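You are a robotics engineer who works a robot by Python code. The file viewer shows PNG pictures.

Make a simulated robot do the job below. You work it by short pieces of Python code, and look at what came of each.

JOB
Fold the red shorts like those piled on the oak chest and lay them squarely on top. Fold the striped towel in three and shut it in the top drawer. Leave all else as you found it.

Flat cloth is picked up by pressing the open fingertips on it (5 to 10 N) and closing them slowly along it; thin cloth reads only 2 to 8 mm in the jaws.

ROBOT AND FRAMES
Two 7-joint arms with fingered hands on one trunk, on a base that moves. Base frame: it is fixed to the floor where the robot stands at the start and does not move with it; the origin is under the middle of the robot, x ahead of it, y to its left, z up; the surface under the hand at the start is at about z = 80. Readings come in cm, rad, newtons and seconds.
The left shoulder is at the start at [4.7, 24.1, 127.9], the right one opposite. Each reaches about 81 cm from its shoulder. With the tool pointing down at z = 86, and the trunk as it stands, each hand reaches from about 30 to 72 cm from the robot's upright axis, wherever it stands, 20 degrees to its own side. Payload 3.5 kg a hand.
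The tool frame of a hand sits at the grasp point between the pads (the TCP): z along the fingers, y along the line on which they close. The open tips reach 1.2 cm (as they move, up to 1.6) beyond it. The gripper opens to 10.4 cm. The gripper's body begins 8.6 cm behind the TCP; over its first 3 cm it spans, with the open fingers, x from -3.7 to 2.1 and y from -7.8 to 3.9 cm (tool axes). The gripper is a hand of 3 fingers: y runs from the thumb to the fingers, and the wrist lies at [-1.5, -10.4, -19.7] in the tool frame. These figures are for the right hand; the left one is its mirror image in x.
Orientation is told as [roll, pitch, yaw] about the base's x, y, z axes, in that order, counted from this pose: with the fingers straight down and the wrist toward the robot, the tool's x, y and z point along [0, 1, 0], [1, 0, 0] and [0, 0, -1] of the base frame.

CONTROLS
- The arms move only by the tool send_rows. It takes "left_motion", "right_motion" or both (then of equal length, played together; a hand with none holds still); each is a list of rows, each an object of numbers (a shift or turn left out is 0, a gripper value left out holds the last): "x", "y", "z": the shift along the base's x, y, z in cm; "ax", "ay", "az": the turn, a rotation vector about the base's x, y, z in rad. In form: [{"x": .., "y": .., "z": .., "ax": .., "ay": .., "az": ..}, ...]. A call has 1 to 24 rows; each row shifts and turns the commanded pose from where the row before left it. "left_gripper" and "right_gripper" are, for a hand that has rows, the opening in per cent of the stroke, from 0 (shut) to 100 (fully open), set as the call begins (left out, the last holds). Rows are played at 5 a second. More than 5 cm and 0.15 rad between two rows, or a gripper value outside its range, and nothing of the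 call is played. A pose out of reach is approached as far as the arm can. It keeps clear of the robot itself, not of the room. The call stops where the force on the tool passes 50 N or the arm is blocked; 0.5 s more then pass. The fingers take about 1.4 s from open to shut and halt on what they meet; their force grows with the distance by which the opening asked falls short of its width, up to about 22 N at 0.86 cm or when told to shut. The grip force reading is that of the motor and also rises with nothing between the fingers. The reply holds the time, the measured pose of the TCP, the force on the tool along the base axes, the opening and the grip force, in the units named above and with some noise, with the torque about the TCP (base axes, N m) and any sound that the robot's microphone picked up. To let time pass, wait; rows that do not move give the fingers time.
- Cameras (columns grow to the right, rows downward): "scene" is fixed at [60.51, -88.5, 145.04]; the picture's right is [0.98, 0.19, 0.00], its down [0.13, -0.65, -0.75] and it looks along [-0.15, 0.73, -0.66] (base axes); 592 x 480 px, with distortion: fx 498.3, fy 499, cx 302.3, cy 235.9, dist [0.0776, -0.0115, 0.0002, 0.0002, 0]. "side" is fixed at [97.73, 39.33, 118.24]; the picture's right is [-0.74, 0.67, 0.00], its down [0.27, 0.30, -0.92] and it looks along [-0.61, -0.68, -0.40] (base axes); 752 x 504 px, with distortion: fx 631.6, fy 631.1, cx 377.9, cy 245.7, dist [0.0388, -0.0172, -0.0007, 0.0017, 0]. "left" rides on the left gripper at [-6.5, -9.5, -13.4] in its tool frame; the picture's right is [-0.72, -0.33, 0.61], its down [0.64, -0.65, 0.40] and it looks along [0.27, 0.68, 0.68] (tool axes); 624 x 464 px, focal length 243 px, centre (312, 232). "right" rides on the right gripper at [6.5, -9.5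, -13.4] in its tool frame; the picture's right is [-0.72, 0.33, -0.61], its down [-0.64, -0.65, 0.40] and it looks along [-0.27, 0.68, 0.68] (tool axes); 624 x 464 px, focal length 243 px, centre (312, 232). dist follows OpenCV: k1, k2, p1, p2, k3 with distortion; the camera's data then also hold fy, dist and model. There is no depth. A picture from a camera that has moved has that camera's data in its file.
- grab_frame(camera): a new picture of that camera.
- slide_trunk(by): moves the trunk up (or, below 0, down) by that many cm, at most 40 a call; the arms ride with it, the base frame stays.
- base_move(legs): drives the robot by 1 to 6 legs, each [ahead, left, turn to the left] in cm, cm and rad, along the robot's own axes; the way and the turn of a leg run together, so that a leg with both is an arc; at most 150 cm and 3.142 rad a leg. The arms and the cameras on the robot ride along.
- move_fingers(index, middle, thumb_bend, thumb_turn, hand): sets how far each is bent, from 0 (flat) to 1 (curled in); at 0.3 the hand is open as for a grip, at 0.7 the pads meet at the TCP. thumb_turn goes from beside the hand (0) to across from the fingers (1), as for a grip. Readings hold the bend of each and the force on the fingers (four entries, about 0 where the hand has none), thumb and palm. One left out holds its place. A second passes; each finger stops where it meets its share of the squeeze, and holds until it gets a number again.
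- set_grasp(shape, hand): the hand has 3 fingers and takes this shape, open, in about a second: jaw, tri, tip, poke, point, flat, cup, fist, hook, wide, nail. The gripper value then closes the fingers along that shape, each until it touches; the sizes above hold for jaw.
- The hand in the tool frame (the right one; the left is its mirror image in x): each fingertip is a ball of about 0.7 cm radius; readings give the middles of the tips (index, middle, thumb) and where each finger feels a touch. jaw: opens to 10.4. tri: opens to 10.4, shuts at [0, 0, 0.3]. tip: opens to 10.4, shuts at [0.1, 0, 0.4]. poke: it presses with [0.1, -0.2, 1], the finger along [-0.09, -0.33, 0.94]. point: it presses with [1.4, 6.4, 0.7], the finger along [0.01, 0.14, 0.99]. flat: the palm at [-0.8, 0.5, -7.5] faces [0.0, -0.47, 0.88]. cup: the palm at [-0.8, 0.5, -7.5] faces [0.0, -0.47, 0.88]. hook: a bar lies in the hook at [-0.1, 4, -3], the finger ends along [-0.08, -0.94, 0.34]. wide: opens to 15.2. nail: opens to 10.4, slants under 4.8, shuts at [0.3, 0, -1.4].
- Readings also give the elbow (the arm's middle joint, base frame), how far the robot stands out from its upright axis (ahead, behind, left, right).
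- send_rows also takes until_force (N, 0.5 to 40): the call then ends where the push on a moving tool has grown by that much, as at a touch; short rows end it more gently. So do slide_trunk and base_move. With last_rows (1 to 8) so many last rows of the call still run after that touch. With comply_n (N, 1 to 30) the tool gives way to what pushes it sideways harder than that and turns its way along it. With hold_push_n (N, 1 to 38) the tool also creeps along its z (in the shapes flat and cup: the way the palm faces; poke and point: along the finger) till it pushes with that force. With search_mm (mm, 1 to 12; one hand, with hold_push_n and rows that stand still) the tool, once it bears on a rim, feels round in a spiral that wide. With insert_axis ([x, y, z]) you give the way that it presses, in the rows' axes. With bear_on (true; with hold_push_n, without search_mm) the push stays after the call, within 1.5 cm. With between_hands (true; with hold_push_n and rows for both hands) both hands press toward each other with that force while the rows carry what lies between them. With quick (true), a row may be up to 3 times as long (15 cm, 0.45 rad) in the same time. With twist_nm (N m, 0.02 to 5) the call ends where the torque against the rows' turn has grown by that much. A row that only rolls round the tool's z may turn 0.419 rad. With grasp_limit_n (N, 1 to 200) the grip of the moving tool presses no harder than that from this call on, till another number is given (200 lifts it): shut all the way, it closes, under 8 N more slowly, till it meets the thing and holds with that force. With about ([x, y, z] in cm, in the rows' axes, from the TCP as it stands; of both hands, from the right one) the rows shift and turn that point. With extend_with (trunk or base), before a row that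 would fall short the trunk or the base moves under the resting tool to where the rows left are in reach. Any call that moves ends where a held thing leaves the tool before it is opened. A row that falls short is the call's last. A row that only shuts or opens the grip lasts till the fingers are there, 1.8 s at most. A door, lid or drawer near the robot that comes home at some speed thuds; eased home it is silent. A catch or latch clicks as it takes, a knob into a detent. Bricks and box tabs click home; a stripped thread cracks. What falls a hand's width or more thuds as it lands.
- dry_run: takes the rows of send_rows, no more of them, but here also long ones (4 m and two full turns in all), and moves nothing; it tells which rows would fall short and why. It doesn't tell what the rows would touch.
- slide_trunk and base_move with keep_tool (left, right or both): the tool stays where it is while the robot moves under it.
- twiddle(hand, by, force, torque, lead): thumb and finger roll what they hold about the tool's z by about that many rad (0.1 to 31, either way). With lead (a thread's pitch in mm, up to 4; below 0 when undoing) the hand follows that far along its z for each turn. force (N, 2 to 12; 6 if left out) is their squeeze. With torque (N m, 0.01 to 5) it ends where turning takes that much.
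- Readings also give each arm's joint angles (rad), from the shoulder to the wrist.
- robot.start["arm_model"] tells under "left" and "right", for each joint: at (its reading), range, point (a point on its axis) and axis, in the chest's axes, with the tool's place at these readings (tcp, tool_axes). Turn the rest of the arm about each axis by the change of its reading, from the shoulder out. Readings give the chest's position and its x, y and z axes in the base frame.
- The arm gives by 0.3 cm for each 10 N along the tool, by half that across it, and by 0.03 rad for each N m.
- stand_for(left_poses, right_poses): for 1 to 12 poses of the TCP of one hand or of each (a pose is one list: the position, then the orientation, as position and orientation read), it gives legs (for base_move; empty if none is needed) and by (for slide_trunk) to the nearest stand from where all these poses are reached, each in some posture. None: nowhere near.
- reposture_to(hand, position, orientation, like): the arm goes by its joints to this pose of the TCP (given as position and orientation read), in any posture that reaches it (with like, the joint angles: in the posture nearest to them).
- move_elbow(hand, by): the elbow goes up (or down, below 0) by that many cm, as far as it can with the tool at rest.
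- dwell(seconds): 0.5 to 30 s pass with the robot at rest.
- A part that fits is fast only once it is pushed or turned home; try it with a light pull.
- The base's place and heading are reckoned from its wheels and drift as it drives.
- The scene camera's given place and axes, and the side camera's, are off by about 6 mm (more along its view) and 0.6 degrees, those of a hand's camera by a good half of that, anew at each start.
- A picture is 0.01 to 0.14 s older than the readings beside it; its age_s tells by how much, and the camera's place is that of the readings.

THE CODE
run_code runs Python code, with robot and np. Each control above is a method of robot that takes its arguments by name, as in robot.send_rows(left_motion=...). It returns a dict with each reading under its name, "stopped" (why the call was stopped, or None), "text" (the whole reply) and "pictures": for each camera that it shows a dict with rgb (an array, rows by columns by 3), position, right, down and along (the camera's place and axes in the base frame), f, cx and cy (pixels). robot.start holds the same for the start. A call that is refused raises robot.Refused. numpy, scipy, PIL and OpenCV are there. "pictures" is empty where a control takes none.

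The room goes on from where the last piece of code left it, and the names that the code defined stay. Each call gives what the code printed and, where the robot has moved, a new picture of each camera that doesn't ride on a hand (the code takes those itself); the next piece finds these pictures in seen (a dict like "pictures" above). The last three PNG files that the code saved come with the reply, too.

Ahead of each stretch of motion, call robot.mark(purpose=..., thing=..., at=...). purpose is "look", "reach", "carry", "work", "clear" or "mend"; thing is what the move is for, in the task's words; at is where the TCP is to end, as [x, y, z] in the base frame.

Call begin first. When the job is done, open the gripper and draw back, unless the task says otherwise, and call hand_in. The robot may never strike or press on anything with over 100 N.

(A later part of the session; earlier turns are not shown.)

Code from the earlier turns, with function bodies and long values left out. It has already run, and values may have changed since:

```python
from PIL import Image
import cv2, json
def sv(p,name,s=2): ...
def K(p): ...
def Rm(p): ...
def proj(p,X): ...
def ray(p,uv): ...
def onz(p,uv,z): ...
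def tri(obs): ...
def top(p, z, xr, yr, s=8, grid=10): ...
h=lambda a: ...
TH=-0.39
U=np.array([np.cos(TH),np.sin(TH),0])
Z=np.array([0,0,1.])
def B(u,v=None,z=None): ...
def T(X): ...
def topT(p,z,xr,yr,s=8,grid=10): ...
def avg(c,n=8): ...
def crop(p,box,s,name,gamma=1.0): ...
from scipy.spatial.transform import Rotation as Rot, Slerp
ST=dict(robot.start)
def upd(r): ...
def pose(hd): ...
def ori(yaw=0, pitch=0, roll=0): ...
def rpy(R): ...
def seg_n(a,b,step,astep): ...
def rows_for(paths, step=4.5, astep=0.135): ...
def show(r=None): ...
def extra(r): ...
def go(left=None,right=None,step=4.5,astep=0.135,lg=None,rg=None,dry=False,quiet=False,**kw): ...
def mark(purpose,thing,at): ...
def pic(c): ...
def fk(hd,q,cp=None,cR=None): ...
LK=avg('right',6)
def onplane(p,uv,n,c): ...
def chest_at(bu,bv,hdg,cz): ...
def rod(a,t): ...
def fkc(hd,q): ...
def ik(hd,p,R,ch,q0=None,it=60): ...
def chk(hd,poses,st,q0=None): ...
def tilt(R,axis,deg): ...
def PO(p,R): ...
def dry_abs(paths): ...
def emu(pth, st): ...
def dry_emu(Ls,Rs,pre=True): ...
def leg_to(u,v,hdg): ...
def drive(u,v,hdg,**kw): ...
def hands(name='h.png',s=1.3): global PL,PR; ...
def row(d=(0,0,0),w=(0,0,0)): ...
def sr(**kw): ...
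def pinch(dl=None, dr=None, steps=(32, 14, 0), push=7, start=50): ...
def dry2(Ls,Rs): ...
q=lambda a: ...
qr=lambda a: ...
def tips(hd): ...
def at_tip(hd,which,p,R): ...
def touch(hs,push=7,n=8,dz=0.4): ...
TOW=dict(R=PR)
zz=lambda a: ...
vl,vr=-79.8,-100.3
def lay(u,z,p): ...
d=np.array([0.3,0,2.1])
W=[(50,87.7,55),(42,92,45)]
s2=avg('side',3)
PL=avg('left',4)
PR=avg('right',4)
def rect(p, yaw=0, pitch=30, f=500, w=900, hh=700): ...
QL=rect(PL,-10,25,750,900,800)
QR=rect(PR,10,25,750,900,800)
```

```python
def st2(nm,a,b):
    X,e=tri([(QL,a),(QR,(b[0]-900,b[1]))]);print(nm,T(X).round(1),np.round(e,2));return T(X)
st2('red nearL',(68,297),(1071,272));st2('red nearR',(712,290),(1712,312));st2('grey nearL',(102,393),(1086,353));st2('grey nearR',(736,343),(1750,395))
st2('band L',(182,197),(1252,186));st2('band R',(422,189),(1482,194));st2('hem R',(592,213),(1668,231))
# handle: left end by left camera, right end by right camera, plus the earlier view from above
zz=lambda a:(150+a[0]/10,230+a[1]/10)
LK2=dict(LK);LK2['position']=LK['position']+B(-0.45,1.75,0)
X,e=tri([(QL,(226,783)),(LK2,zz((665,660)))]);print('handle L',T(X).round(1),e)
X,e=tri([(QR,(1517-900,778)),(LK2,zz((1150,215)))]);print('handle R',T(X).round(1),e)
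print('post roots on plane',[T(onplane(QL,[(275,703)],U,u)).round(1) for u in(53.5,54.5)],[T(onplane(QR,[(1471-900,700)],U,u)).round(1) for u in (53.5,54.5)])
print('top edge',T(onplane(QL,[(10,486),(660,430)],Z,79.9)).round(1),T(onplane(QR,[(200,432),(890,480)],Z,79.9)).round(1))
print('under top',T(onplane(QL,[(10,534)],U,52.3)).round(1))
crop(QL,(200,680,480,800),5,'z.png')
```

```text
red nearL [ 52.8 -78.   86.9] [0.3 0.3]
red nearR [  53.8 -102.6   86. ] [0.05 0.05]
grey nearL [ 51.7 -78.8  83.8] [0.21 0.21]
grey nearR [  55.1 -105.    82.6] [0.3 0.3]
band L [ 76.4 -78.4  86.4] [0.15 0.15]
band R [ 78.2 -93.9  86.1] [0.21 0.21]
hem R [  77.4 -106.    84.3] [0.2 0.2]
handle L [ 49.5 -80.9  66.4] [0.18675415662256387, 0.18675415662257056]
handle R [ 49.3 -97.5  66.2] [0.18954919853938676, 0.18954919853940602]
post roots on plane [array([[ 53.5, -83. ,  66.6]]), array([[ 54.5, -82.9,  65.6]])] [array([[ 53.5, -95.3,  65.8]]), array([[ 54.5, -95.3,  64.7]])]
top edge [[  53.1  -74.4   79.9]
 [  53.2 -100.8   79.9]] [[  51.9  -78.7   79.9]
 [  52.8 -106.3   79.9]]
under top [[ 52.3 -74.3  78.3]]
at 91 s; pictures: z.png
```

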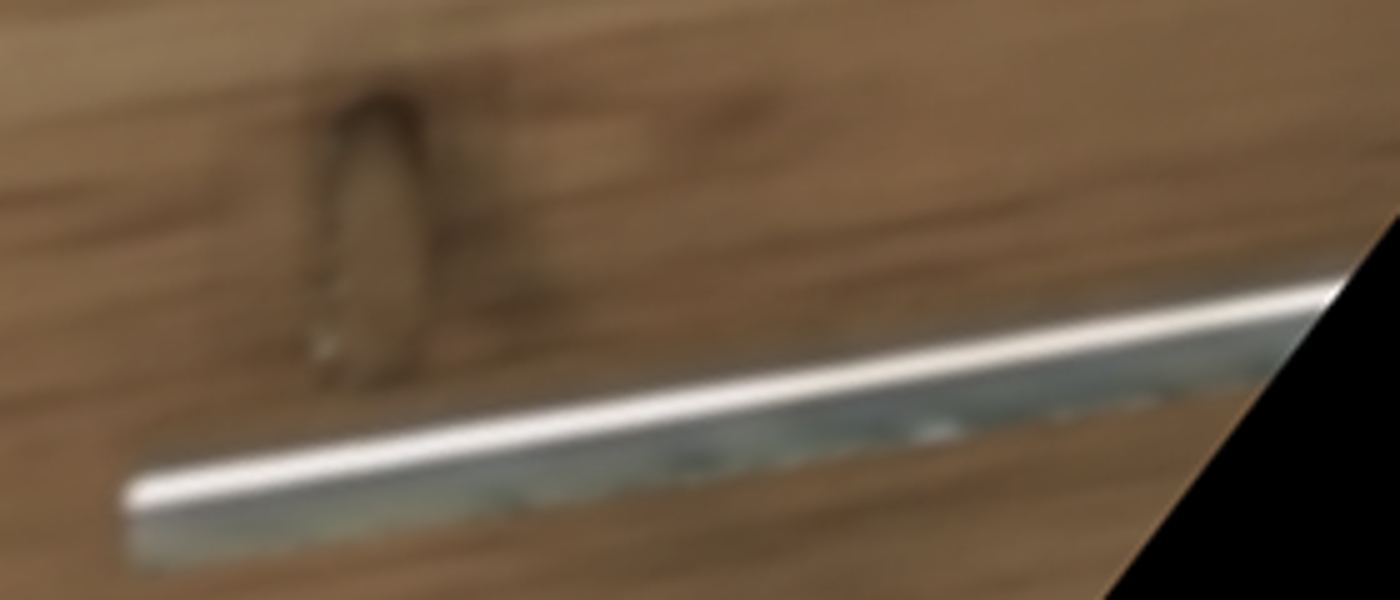

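```python
mark('work','red shorts',(56.8,-101,85))
kw=dict(left=[((53,-79.3,93),ori(1,30)),((56.6,-79.3,89.5),ori(1,20))],right=[((53,-101.3,93),ori(1,30)),((57.0,-101.3,89.5),ori(1,20))])
go(**kw,lg=6,rg=6,step=3.5,quiet=True)
sr(left_motion=[row((0,0,-0.8))]*8,right_motion=[row((0,0,-0.8))]*8,until_force=4)
mark('clear','red shorts',(52,-100,100))
go(left=[((56,-79.3,91),ori(1,18)),((53,-76,101),ori(1,10))],right=[((56.4,-101.3,91),ori(1,18)),((53,-102,101),ori(1,10))],lg=42,rg=42)
s2=avg('side',3);crop(s2,(80,50,300,180),5,'z.png',0.75);hands()
ims=[topT(p,84.5,(48,90),(-115,-70),16,5) for p in [PL,PR]]
Image.fromarray((255*(np.hstack(ims)/255.)**0.75).astype(np.uint8)).save('t.png')
```

```text
> left joints allow a turn about the tool's z of: [1.571, -0.524]
  > right joints allow a turn about the tool's z of: [0.349, -1.571]
  > stopped in row 7 (left hand): the force on the tool changed by as much as was asked; the commanded pose now lies on the row's line, as far along as the tool got
STOPPED: stopped in row 7 (left hand): the force on the tool changed by as much as was asked; the commanded pose now lies on the row's line, as far along as the tool got
left [ 56.5 -79.4  85.5] rpy [ -0. -20.   1.] F [-0.2 -0.5  2.8] w 0.66 g 0.1 ff [0.0, 0.1, 0.0, 0.0, 0.0, 0.1]
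right [  57.  -101.1   85.5] rpy [  0. -20.   1.] F [0.3 0.4 1.6] w 0.53 g 0.1 ff [0.0, 0.0, 0.1, 0.0, 0.0, 0.0]
 base [  7.8 -92.3] 0.017 chest [  9.2 -92.1 135.2] t 94.8
  > left joints allow a turn about the tool's z of: [4.189, -1.222]
  > right joints allow a turn about the tool's z of: [0.698, -4.189]
left [ 52.9 -75.9 101. ] rpy [  0. -10.   1.] F [ 0.5 -0.1  0.1] w 4.46 g 0.1 ff [0.0, 0.1, 0.0, 0.0, 0.0, 0.0]
right [  52.9 -102.1  101. ] rpy [ -0. -10.   1.] F [0.  0.2 0.1] w 4.3 g 0.0 ff [0.1, 0.1, 0.0, 0.0, 0.0, 0.1]
 base [  7.8 -92.3] 0.017 chest [  9.3 -92.  135.2] t 96.3
at 96 s; pictures: scene, side, z.png, h.png, t.png
```

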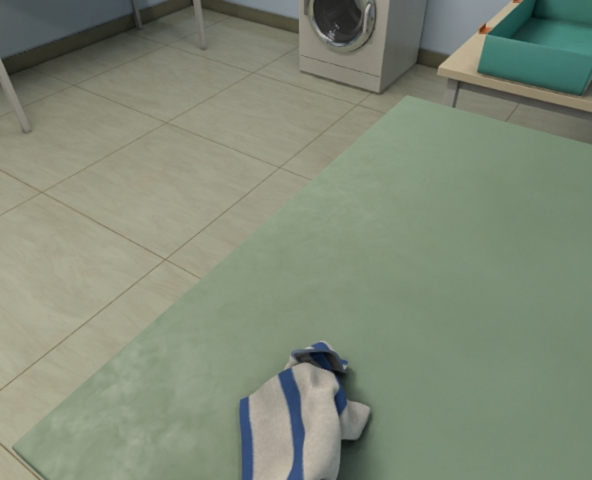

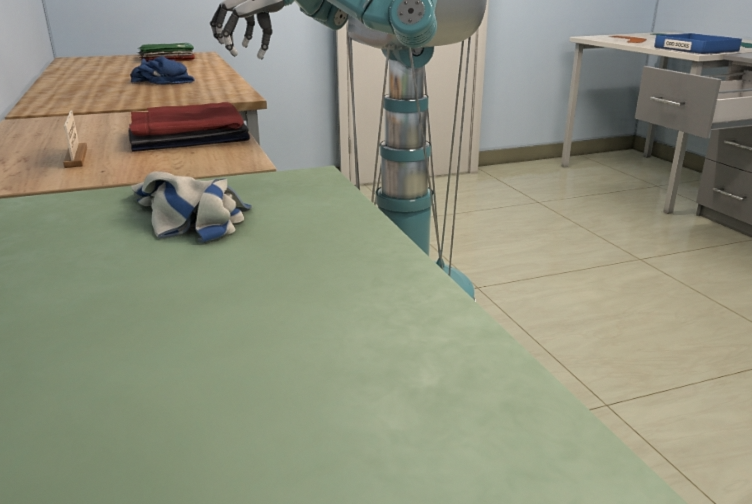

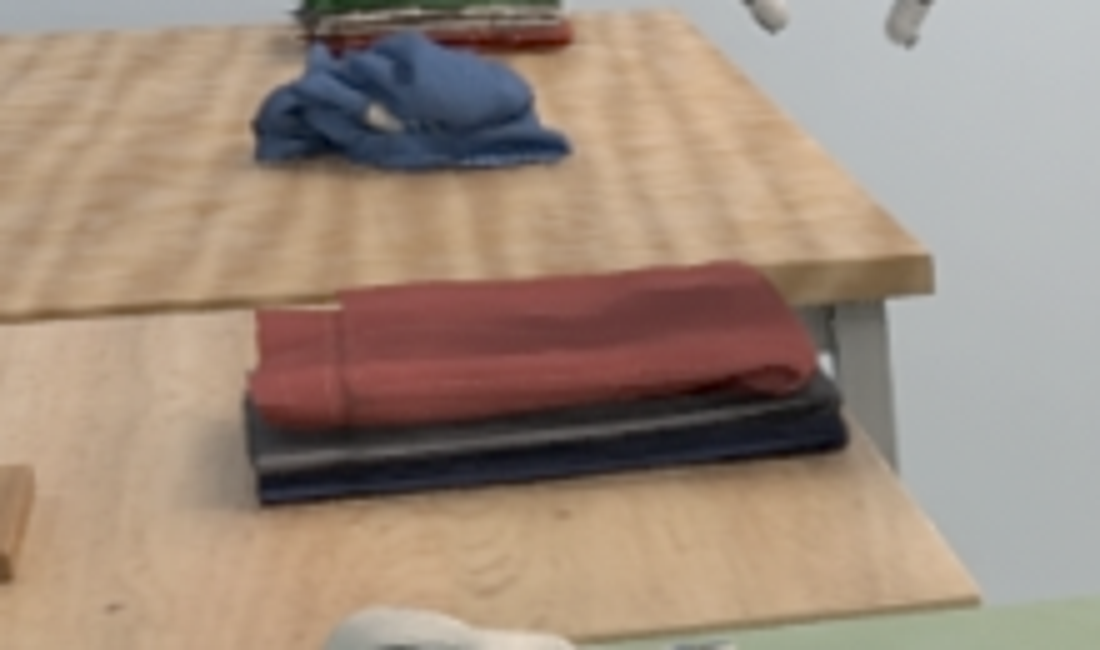

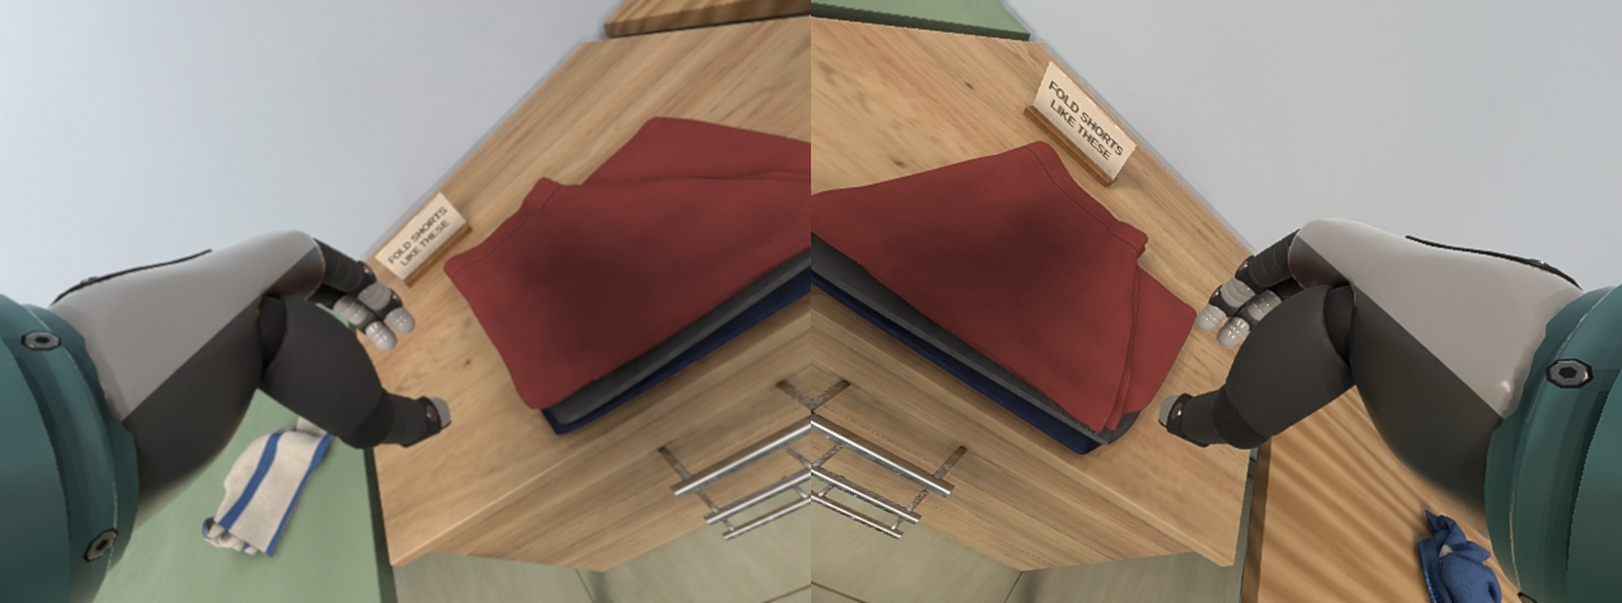

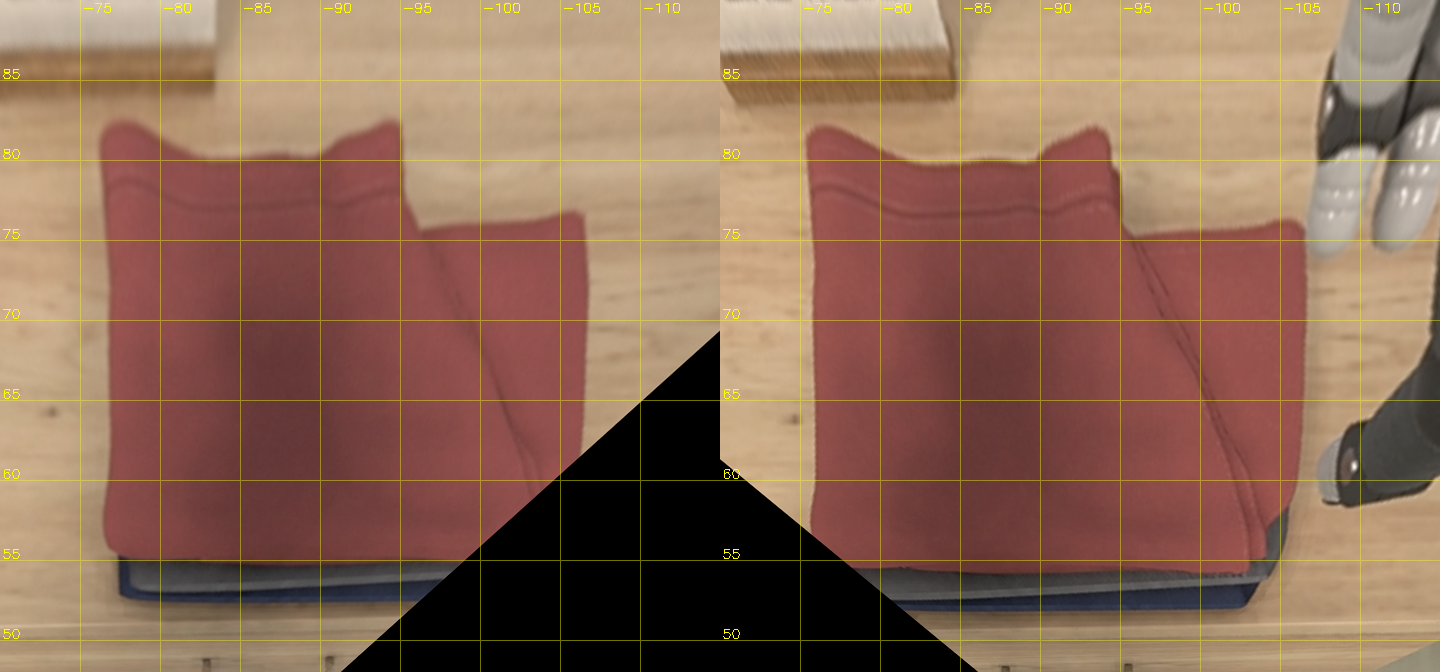

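```python
X,e=tri([(PL,q((675,492))),(QL,(226,783))]);print('handle L',T(X).round(1),e)
X,e=tri([(PR,qr((951,492))),(QR,(617,778))]);print('handle R',T(X).round(1),e)
X,e=tri([(PL,q((661,449))),(QL,(275,705))]);print('root L',T(X).round(1),e)
X,e=tri([(PR,qr((964,448))),(QR,(571,702))]);print('root R',T(X).round(1),e)
print(T(onz(PL,[q((392,567))],79)),T(onz(PR,[qr((1232,568))],79)))
def chest_at(bu,bv,hdg,cz):
    pit=np.interp(cz,[90,117,128,135,145],[0.36,0.157,0.0755,0.043,0.012])
    Rz=Rot.from_euler('z',TH+np.radians(hdg)).as_matrix()
    return B(bu,bv,0)+Rz@np.array([35.2*np.sin(pit),0,0])+Z*cz,Rz@Rot.from_euler('y',pit).as_matrix()
for st in [(-10,-67,0,114)]:
    chk('right',[((42,-89.2,69),ori(0,62)),((50,-89.2,66.2),ori(0,62)),((35,-89.2,66.2),ori(0,62)),((17,-89.2,66.2),ori(0,62)),((11,-89.2,68),ori(0,62))],st,ST['right_joint angles'])
```

```text
handle L [ 49.8 -81.1  66.1] [0.07884793318114969, 0.07884793318116042]
handle R [ 49.9 -97.4  65.2] [0.002866869322064303, 0.0028668693220749546]
root L [ 53.5 -82.9  66.4] [0.03318247957752445, 0.03318247957753026]
root R [ 53.6 -95.3  65.5] [0.026569102917582747, 0.026569102917589866]
[[ 52.03612018 -52.89223117  79.        ]] [[  52.9520298  -125.51574174   79.        ]]
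  right [ 42. -89.  69.] err 0.0 sw 49.5 q [ 0.14  0.41 -0.65  1.31 -2.07 -0.84  2.52] elb [  -1. -101.   85.] wr [ 20. -91.  69.]
  right [ 50. -89.  66.] err 0.0 sw 55.8 q [ 0.52  0.3  -0.95  0.79 -1.96 -0.98  2.72] elb [ 10. -98.  86.] wr [ 28. -91.  66.]
  right [ 35. -89.  66.] err 0.0 sw 49.5 q [ 0.15  0.54 -0.99  1.31 -1.87 -1.16  2.48] elb [  -1. -104.   86.] wr [ 13. -91.  66.]
  right [ 17. -89.  66.] err 0.0 sw 47.5 q [-0.17  0.63 -1.13  1.43 -1.99 -1.51  2.44] elb [  -9. -107.   89.] wr [ -5. -91.  66.]
  right [ 11. -89.  68.] err 0.0 sw 46.6 q [-0.27  0.67 -1.19  1.49 -2.04 -1.63  2.4 ] elb [ -12. -108.   90.] wr [-11. -91.  68.]
at 96 s; pictures: none, as the robot has not moved
```

```python
mark('reach','top drawer',(42,-89.2,69))
drive(-9,-67,0)
kw=dict(left=[((33,-42,114),ori(0,35))],right=[((41,-89.2,90.5),ori(0,62))])
r=go(**kw,dry=True)
if 'every row' in r['text']:
    go(**kw,lg=45,rg=42,quiet=True)
    r=upd(robot.slide_trunk(by=-21));show(r)
hands();print(tips('right').round(1))
```

```text
left [ 36.6 -51.7 101.1] rpy [  0. -10.   0.] F [-0.2  0.3  0.1] w 4.46 g 0.1 ff [0.0, 0.0, 0.0, 0.0, 0.0, 0.1]
right [ 36.1 -77.8 100.8] rpy [ -0. -10.   1.] F [-0.1 -0.2 -0.4] w 4.3 g 0.0 ff [0.1, 0.0, 0.1, 0.1, 0.0, 0.0]
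 base [ -8.7 -67.2] 0.013 chest [ -7.4 -67.3 135.2] t 98.9
7 rows; left hand would fall short: row 6, 7 (row 6: joint 4 at its end (1 is at the shoulder); short by 1.0 cm and 0.017 rad; the last pose is in reach with the trunk moved by 5.0 cm; with extend_with the robot looks for a place from which the rows are in reach)
left fingertips at the last pose, as now bent (base frame): [[16.6, -52.9, 115.4], [17.3, -51.3, 115.3], [12.3, -50.5, 112.0]]
right fingertips at the last pose, as now bent (base frame): [[5.7, -98.2, 92.8], [5.1, -99.8, 92.9], [2.9, -97.7, 87.8]]
[[ 39.  -77.2 100.9]
 [ 39.1 -78.9 101. ]
 [ 33.2 -77.8 100. ]]
at 99 s; pictures: scene, side, h.png
```

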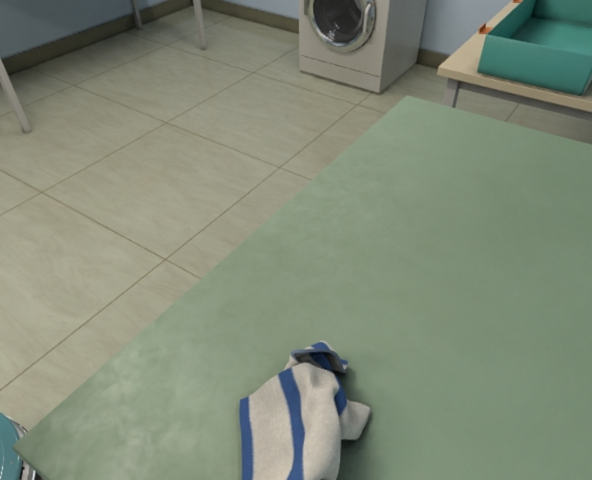

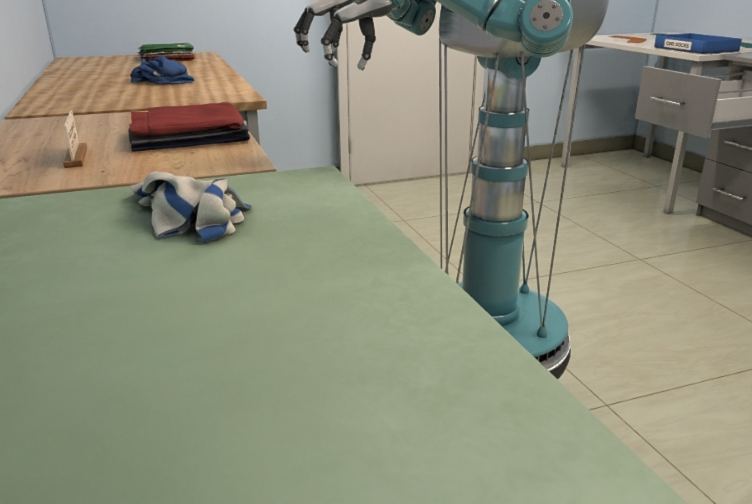

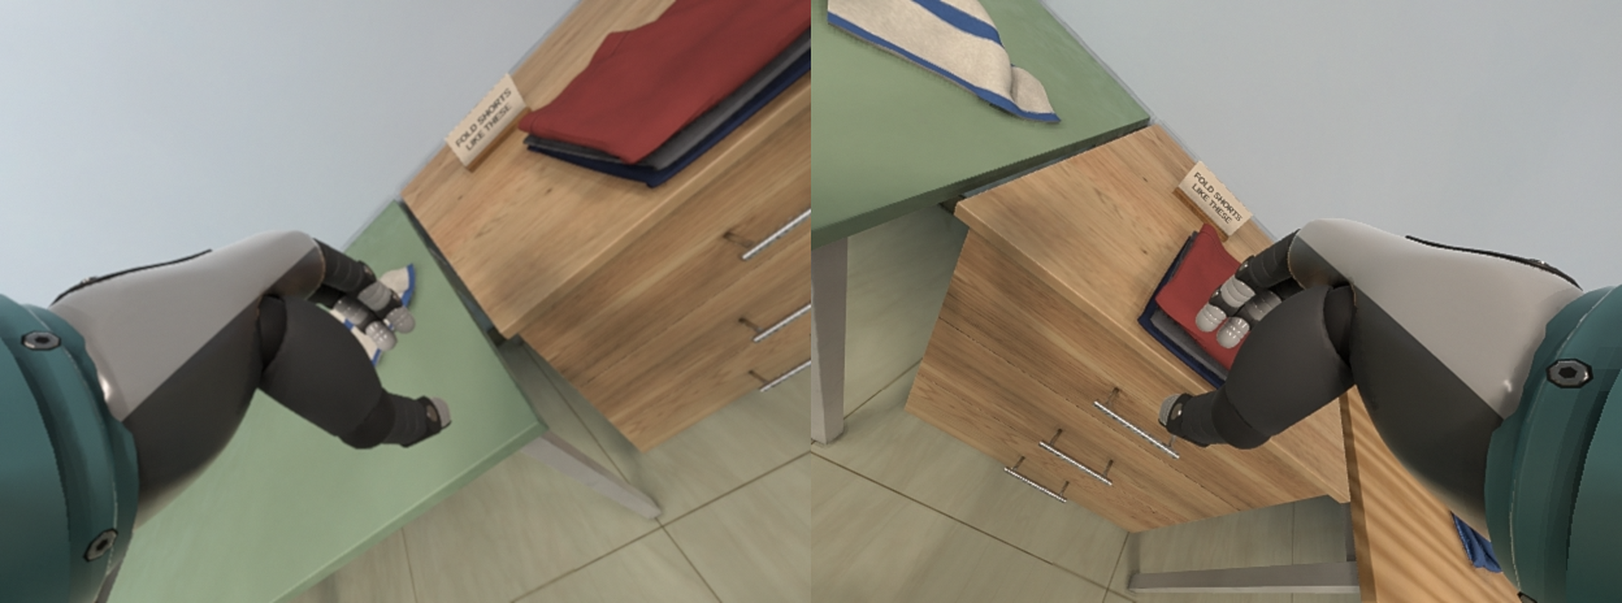

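```python
TOW['R2']=PR;TOW['L2']=PL
kw=dict(left=[((36,-45,109),ori(0,22))],right=[((41,-89.2,90.5),ori(0,62))])
r=go(**kw,dry=True)
if 'every row' in r['text']:
    go(**kw,lg=45,rg=42,quiet=True)
    r=upd(robot.slide_trunk(by=-21));show(r)
PR0=PR
hands();print(tips('right').round(1))
```

```text
7 rows; every row is in reach
left fingertips at the last pose, as now bent (base frame): [[18.5, -56.9, 109.7], [19.2, -55.3, 109.6], [13.6, -54.2, 107.5]]
right fingertips at the last pose, as now bent (base frame): [[5.7, -98.2, 92.8], [5.1, -99.8, 92.9], [2.9, -97.7, 87.8]]
left [ 36.2 -45.   86.5] rpy [  0. -20.   0.] F [-0.5 -0.2 -0.4] w 4.64 g 0.1 ff [0.1, 0.0, 0.0, 0.0, 0.0, 0.1]
right [ 41.  -89.3  69.5] rpy [ -0. -62.   0.] F [ 0.3  1.1 -0.5] w 4.26 g 0.0 ff [0.0, 0.1, 0.0, 0.1, 0.1, 0.0]
 base [ -8.7 -67.2] 0.013 chest [ -2.1 -67.2 114.1] t 103.9
[[ 42.7 -88.7  71.8]
 [ 42.7 -90.4  71.9]
 [ 39.9 -89.3  66.7]]
at 104 s; pictures: scene, side, h.png
```

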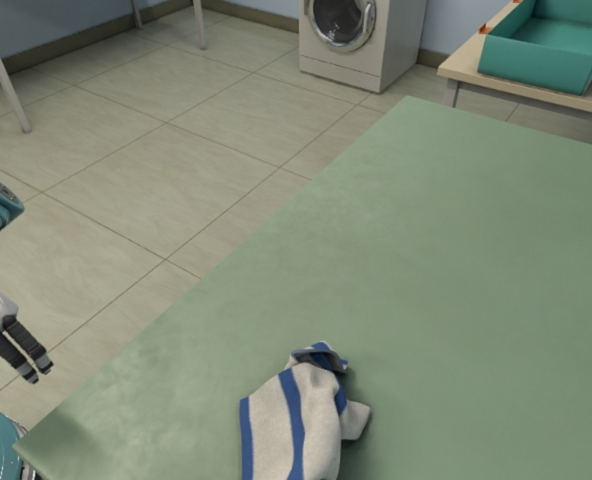

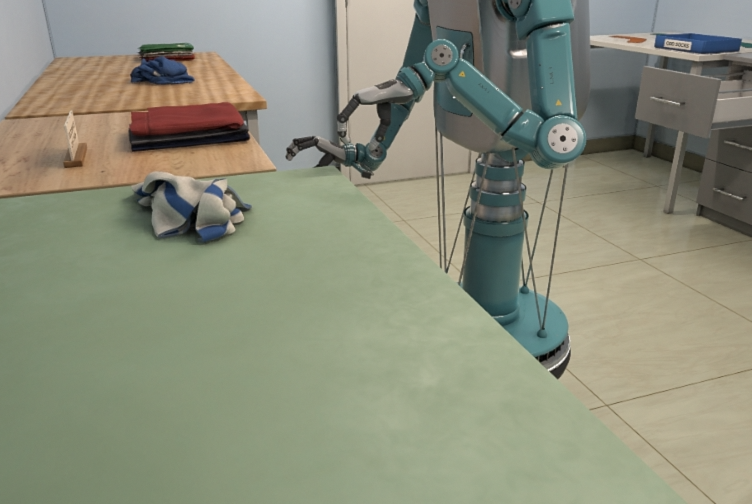

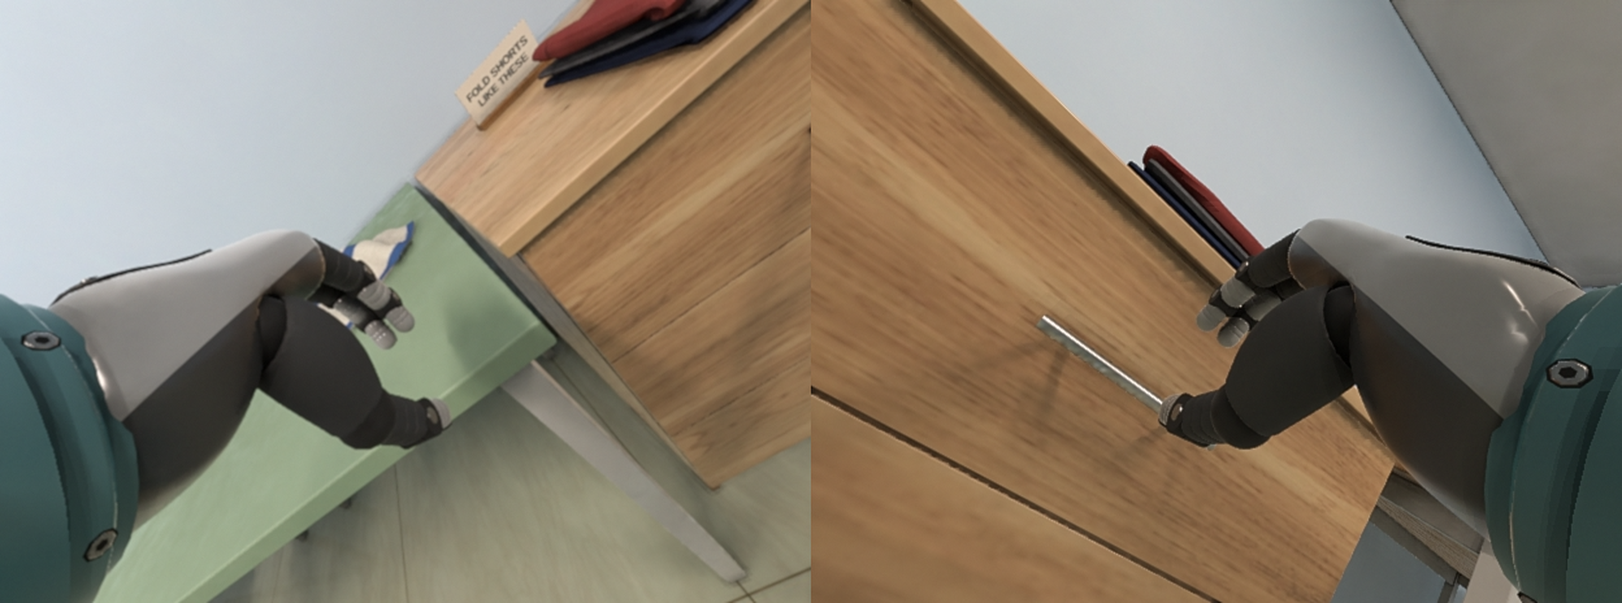

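```python
X,e=tri([(PR,qr((1041,321))),(PR0,qr((1096,402)))]);print('handle L',T(X).round(1),e)
X2,e=tri([(PR,qr((1214,445))),(PR0,qr((1178,456)))]);print('handle R',T(X2).round(1),e)
print(T(onplane(PR,[qr((1041,321)),qr((1158,405))],U,T(X)[0])).round(1))
print('gap line',T(onplane(PR,[qr((812,390)),qr((1190,600))],U,T(X)[0]+3.7)).round(1))
```

```text
handle L [ 49.7 -80.8  65.7] [0.14221641441331684, 0.14221641441334118]
handle R [ 50.1 -97.6  65.7] [0.037819665170753435, 0.03781966517074416]
[[ 49.7 -80.7  65.7]
 [ 49.7 -91.3  65.7]]
gap line [[  53.4  -73.2   54. ]
 [  53.4 -106.3   53.5]]
at 104 s; pictures: none, as the robot has not moved
```

```python
mark('reach','top drawer',(50.2,-89.2,65.5))
go(right=[((46.5,-89.2,66.3),ori(0,62))],step=3,quiet=True)
r=go(right=[((50.2,-89.2,65.5),ori(0,62))],step=1.5,until_force=6)
sr(right_motion=[row()]*3,right_gripper=0)
print(tips('right').round(1),ST['right_bend'])
mark('work','top drawer',(18,-89.2,65.5))
r=sr(right_motion=[row((-0.7,0,0))]*2+[row((-1.3,0,0))]*2,until_force=30)
hands()
```

```text
> right joints allow a turn about the tool's z of: [2.443, -5.061]
left [ 36.3 -45.   86.4] rpy [  0. -20.   0.] F [-0.4  0.6 -0.6] w 4.64 g 0.2 ff [0.1, 0.0, 0.0, 0.1, 0.1, 0.0]
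right [ 50.1 -89.4  65.5] rpy [ -1. -62.   1.] F [-0.8 -0.1  1.2] w 4.26 g 0.1 ff [0.0, 0.0, 0.0, 0.0, 0.0, 0.0]
 base [ -8.7 -67.2] 0.013 chest [ -2.1 -67.2 114.1] t 107.0
  > left_mean force: [0.01, 0.0, -0.11]
  > right_mean force: [2.14, -0.81, 0.29]
  > right_touch: [[0.76, 0.93, -0.3], [-1.24, 0.73, -0.21], [0.08, -0.12, -0.43]]
  > right joints allow a turn about the tool's z of: [2.443, -5.061]
left [ 36.4 -45.   86.4] rpy [ -0. -20.   0.] F [-0.3 -0.1  0.8] w 4.64 g 0.0 ff [0.0, 0.0, 0.0, 0.1, 0.0, 0.0]
right [ 50.5 -89.4  65.2] rpy [ -1. -62.   1.] F [ 8.   0.6 -1.4] w 0.42 g 21.9 ff [12.4, 5.0, 0.0, 0.0, 17.5, 0.0]
 base [ -8.7 -67.2] 0.013 chest [ -2.  -67.1 114.2] t 109.7
[[ 51.2 -88.6  65.8]
 [ 51.2 -90.4  65.9]
 [ 50.5 -89.3  64.8]] [0.7, 0.69, 0.72, 1.0]
  > right_touch: [[0.28, 0.79, -0.43], [-1.1, 0.55, -0.35], [0.01, -0.13, -0.55]]
  > right joints allow a turn about the tool's z of: [2.269, -5.061]
left [ 36.2 -45.   86.3] rpy [ -0. -20.   0.] F [ 0.4  0.2 -0.4] w 4.64 g 0.0 ff [0.0, 0.1, 0.1, 0.0, 0.0, 0.1]
right [ 46.3 -89.3  65. ] rpy [ -1. -61.   1.] F [ 5.2 -0.3 -2.9] w 0.35 g 22.1 ff [11.7, 3.2, 0.1, 0.1, 18.9, 0.0]
 base [ -8.7 -67.2] 0.013 chest [ -2.  -67.1 114.2] t 111.8
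at 112 s; pictures: scene, side, h.png
```

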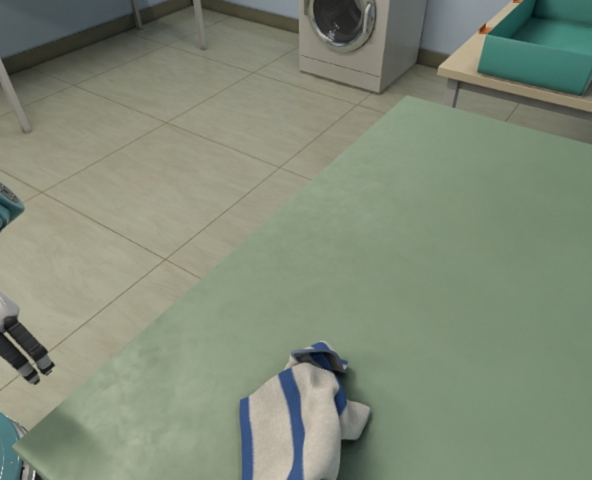

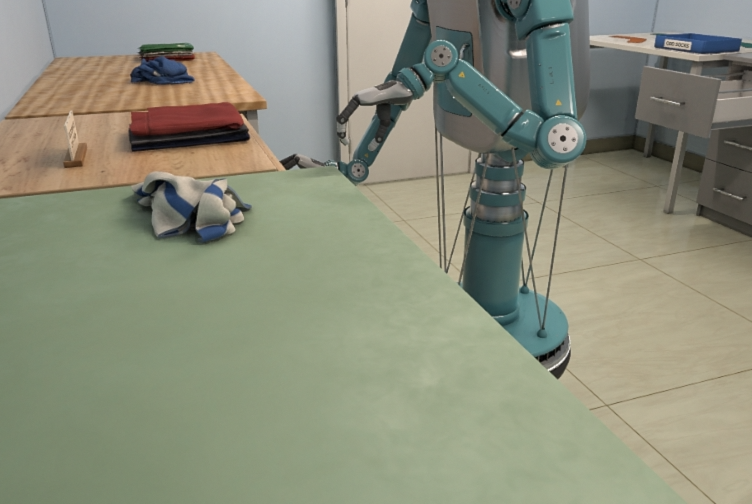

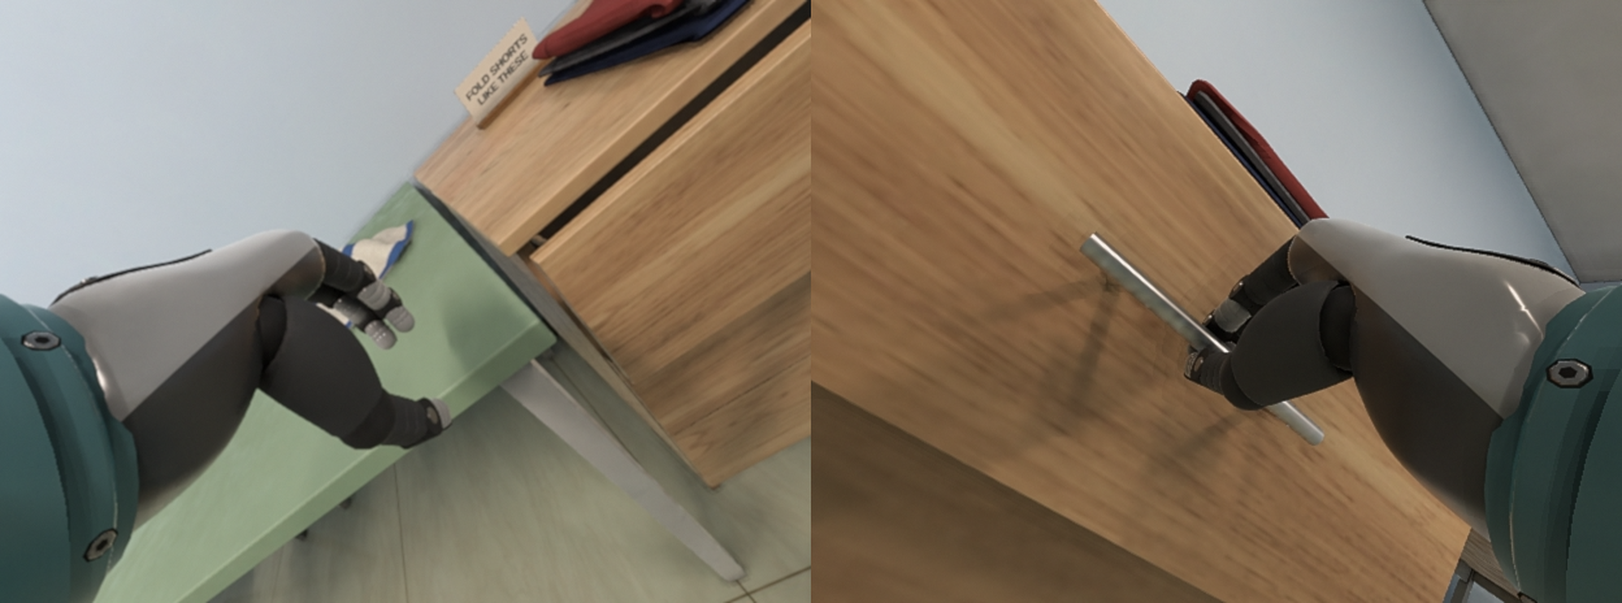

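```python
r=go(right=[((18.3,-89.3,65.3),ori(0,62))],dry=True,step=2)
if 'every row' in r['text']:
    r=sr(right_motion=[row((-1.2,0,0.1))]+[row((-2,0,0.02))]*11+[row((-1.5,0,0))]*2+[row((-0.9,0,0))]*2,comply_n=8)
hands()
```

```text
15 rows; every row is in reach
right fingertips at the last pose, as now bent (base frame): [[-16.6, -89.4, 66.2], [-17.2, -90.6, 66.2], [-17.3, -89.5, 65.4]]
  > right_touch: [[0.3, 0.61, -0.43], [-0.89, 0.5, -0.27], [-0.06, -0.09, -0.53]]
  > right joints allow a turn about the tool's z of: [0.873, -1.745]
left [ 36.2 -45.   86.3] rpy [ -0. -20.   0.] F [ 0.5 -1.1 -0.3] w 4.64 g 0.1 ff [0.0, 0.0, 0.0, 0.0, 0.0, 0.0]
right [ 18.5 -89.8  65. ] rpy [ -1. -63.   1.] F [ 3.9 -5.3 -3.5] w 0.31 g 22.1 ff [11.2, 2.8, 0.1, 0.1, 19.6, 0.0]
 base [ -8.7 -67.2] 0.013 chest [ -2.2 -67.2 114.1] t 115.5
at 115 s; pictures: scene, side, h.png
```

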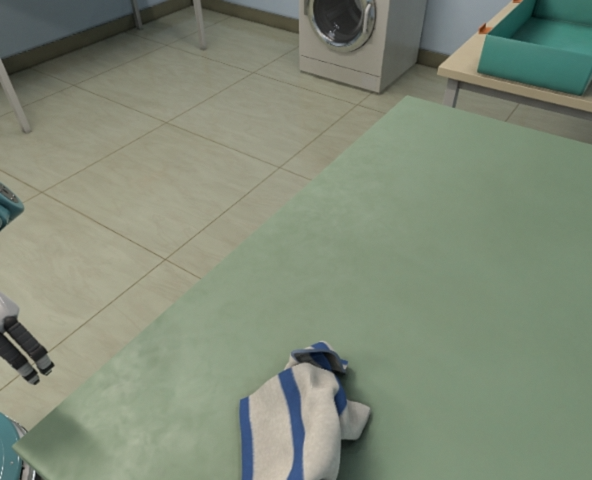

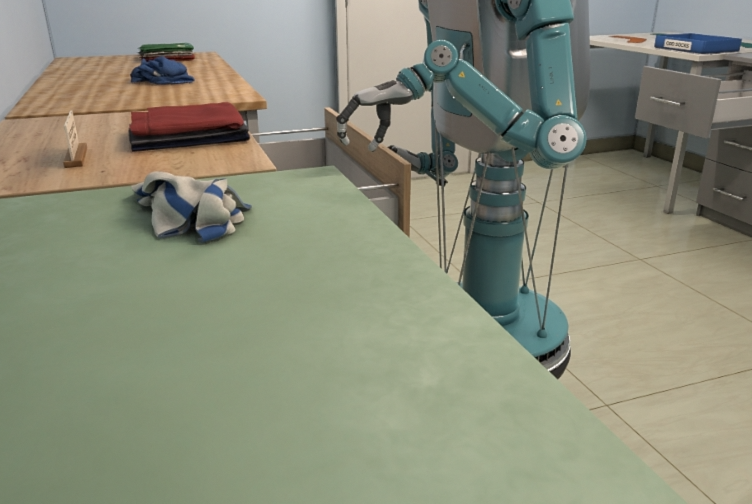

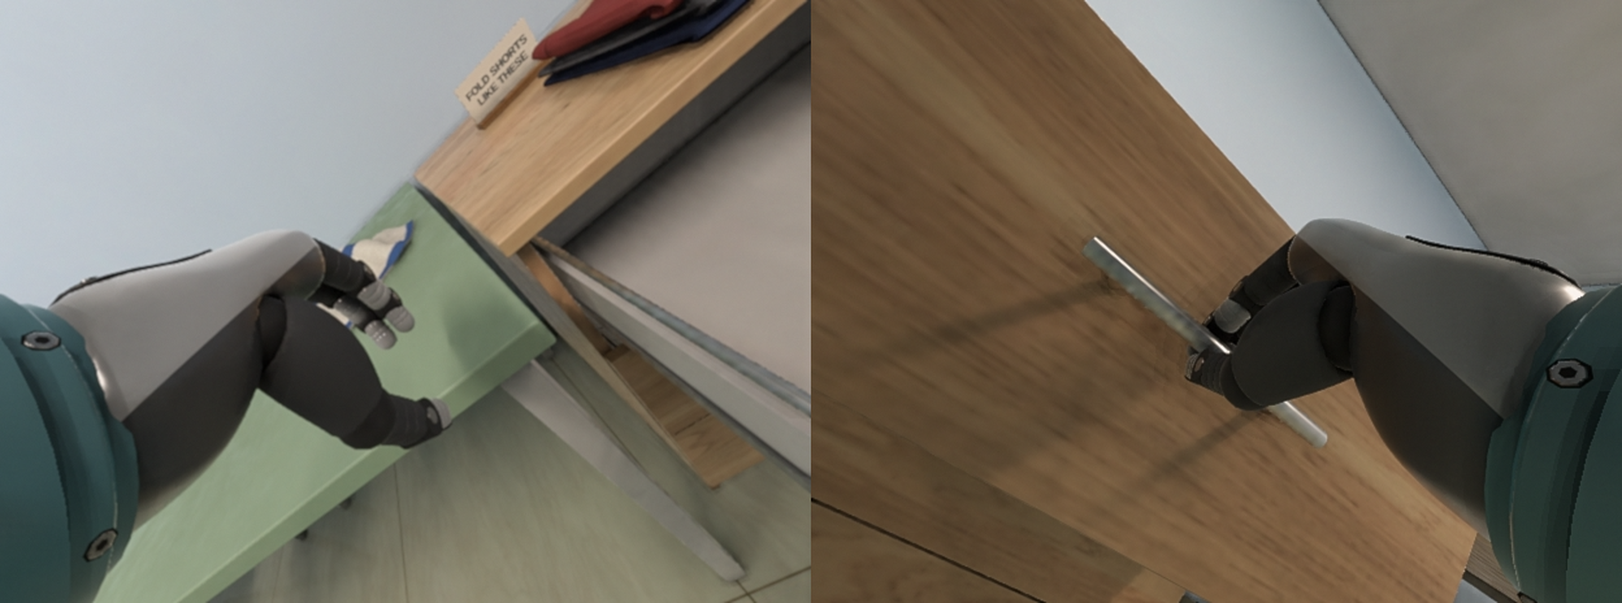

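```python
mark('clear','top drawer',(12,-89.5,88))
sr(right_motion=[row()]*2,right_gripper=45)
go(right=[((12,-89.6,67),ori(0,62))],step=2.5,quiet=True)
r=upd(robot.slide_trunk(by=21));show(r)
hands()
s1=avg('scene',4);s2=avg('side',4)
crop(s1,(220,325,400,480),5,'z.png',0.8)
crop(TOW['R2'],(0,0,220,130),5,'z2.png',0.8)
```

```text
> left_mean force: [0.09, -0.09, -0.06]
  > right_mean force: [0.35, -0.02, -0.67]
  > right joints allow a turn about the tool's z of: [0.698, -1.745]
left [ 36.4 -45.   86.2] rpy [ -0. -20.   0.] F [ 0.3 -0.6 -0.4] w 4.64 g 0.1 ff [0.1, 0.0, 0.0, 0.1, 0.0, 0.0]
right [ 18.5 -89.9  65. ] rpy [ -1. -63.   2.] F [ 0.9 -0.7 -0.1] w 4.52 g 0.0 ff [0.0, 0.0, 0.0, 0.1, 0.0, 0.0]
 base [ -8.7 -67.2] 0.013 chest [ -2.2 -67.2 114.1] t 118.0
left [ 36.2 -45.  107.3] rpy [ -0. -20.   0.] F [-0.5  0.4  0. ] w 4.64 g 0.0 ff [0.0, 0.0, 0.0, 0.1, 0.0, 0.0]
right [ 11.7 -89.3  88.4] rpy [ -0. -62.   0.] F [-0.2 -1.1 -0.1] w 4.52 g 0.0 ff [0.1, 0.0, 0.0, 0.0, 0.0, 0.0]
 base [ -8.7 -67.2] 0.013 chest [ -7.4 -67.2 135.1] t 122.1
at 122 s; pictures: scene, side, h.png, z.png, z2.png
```

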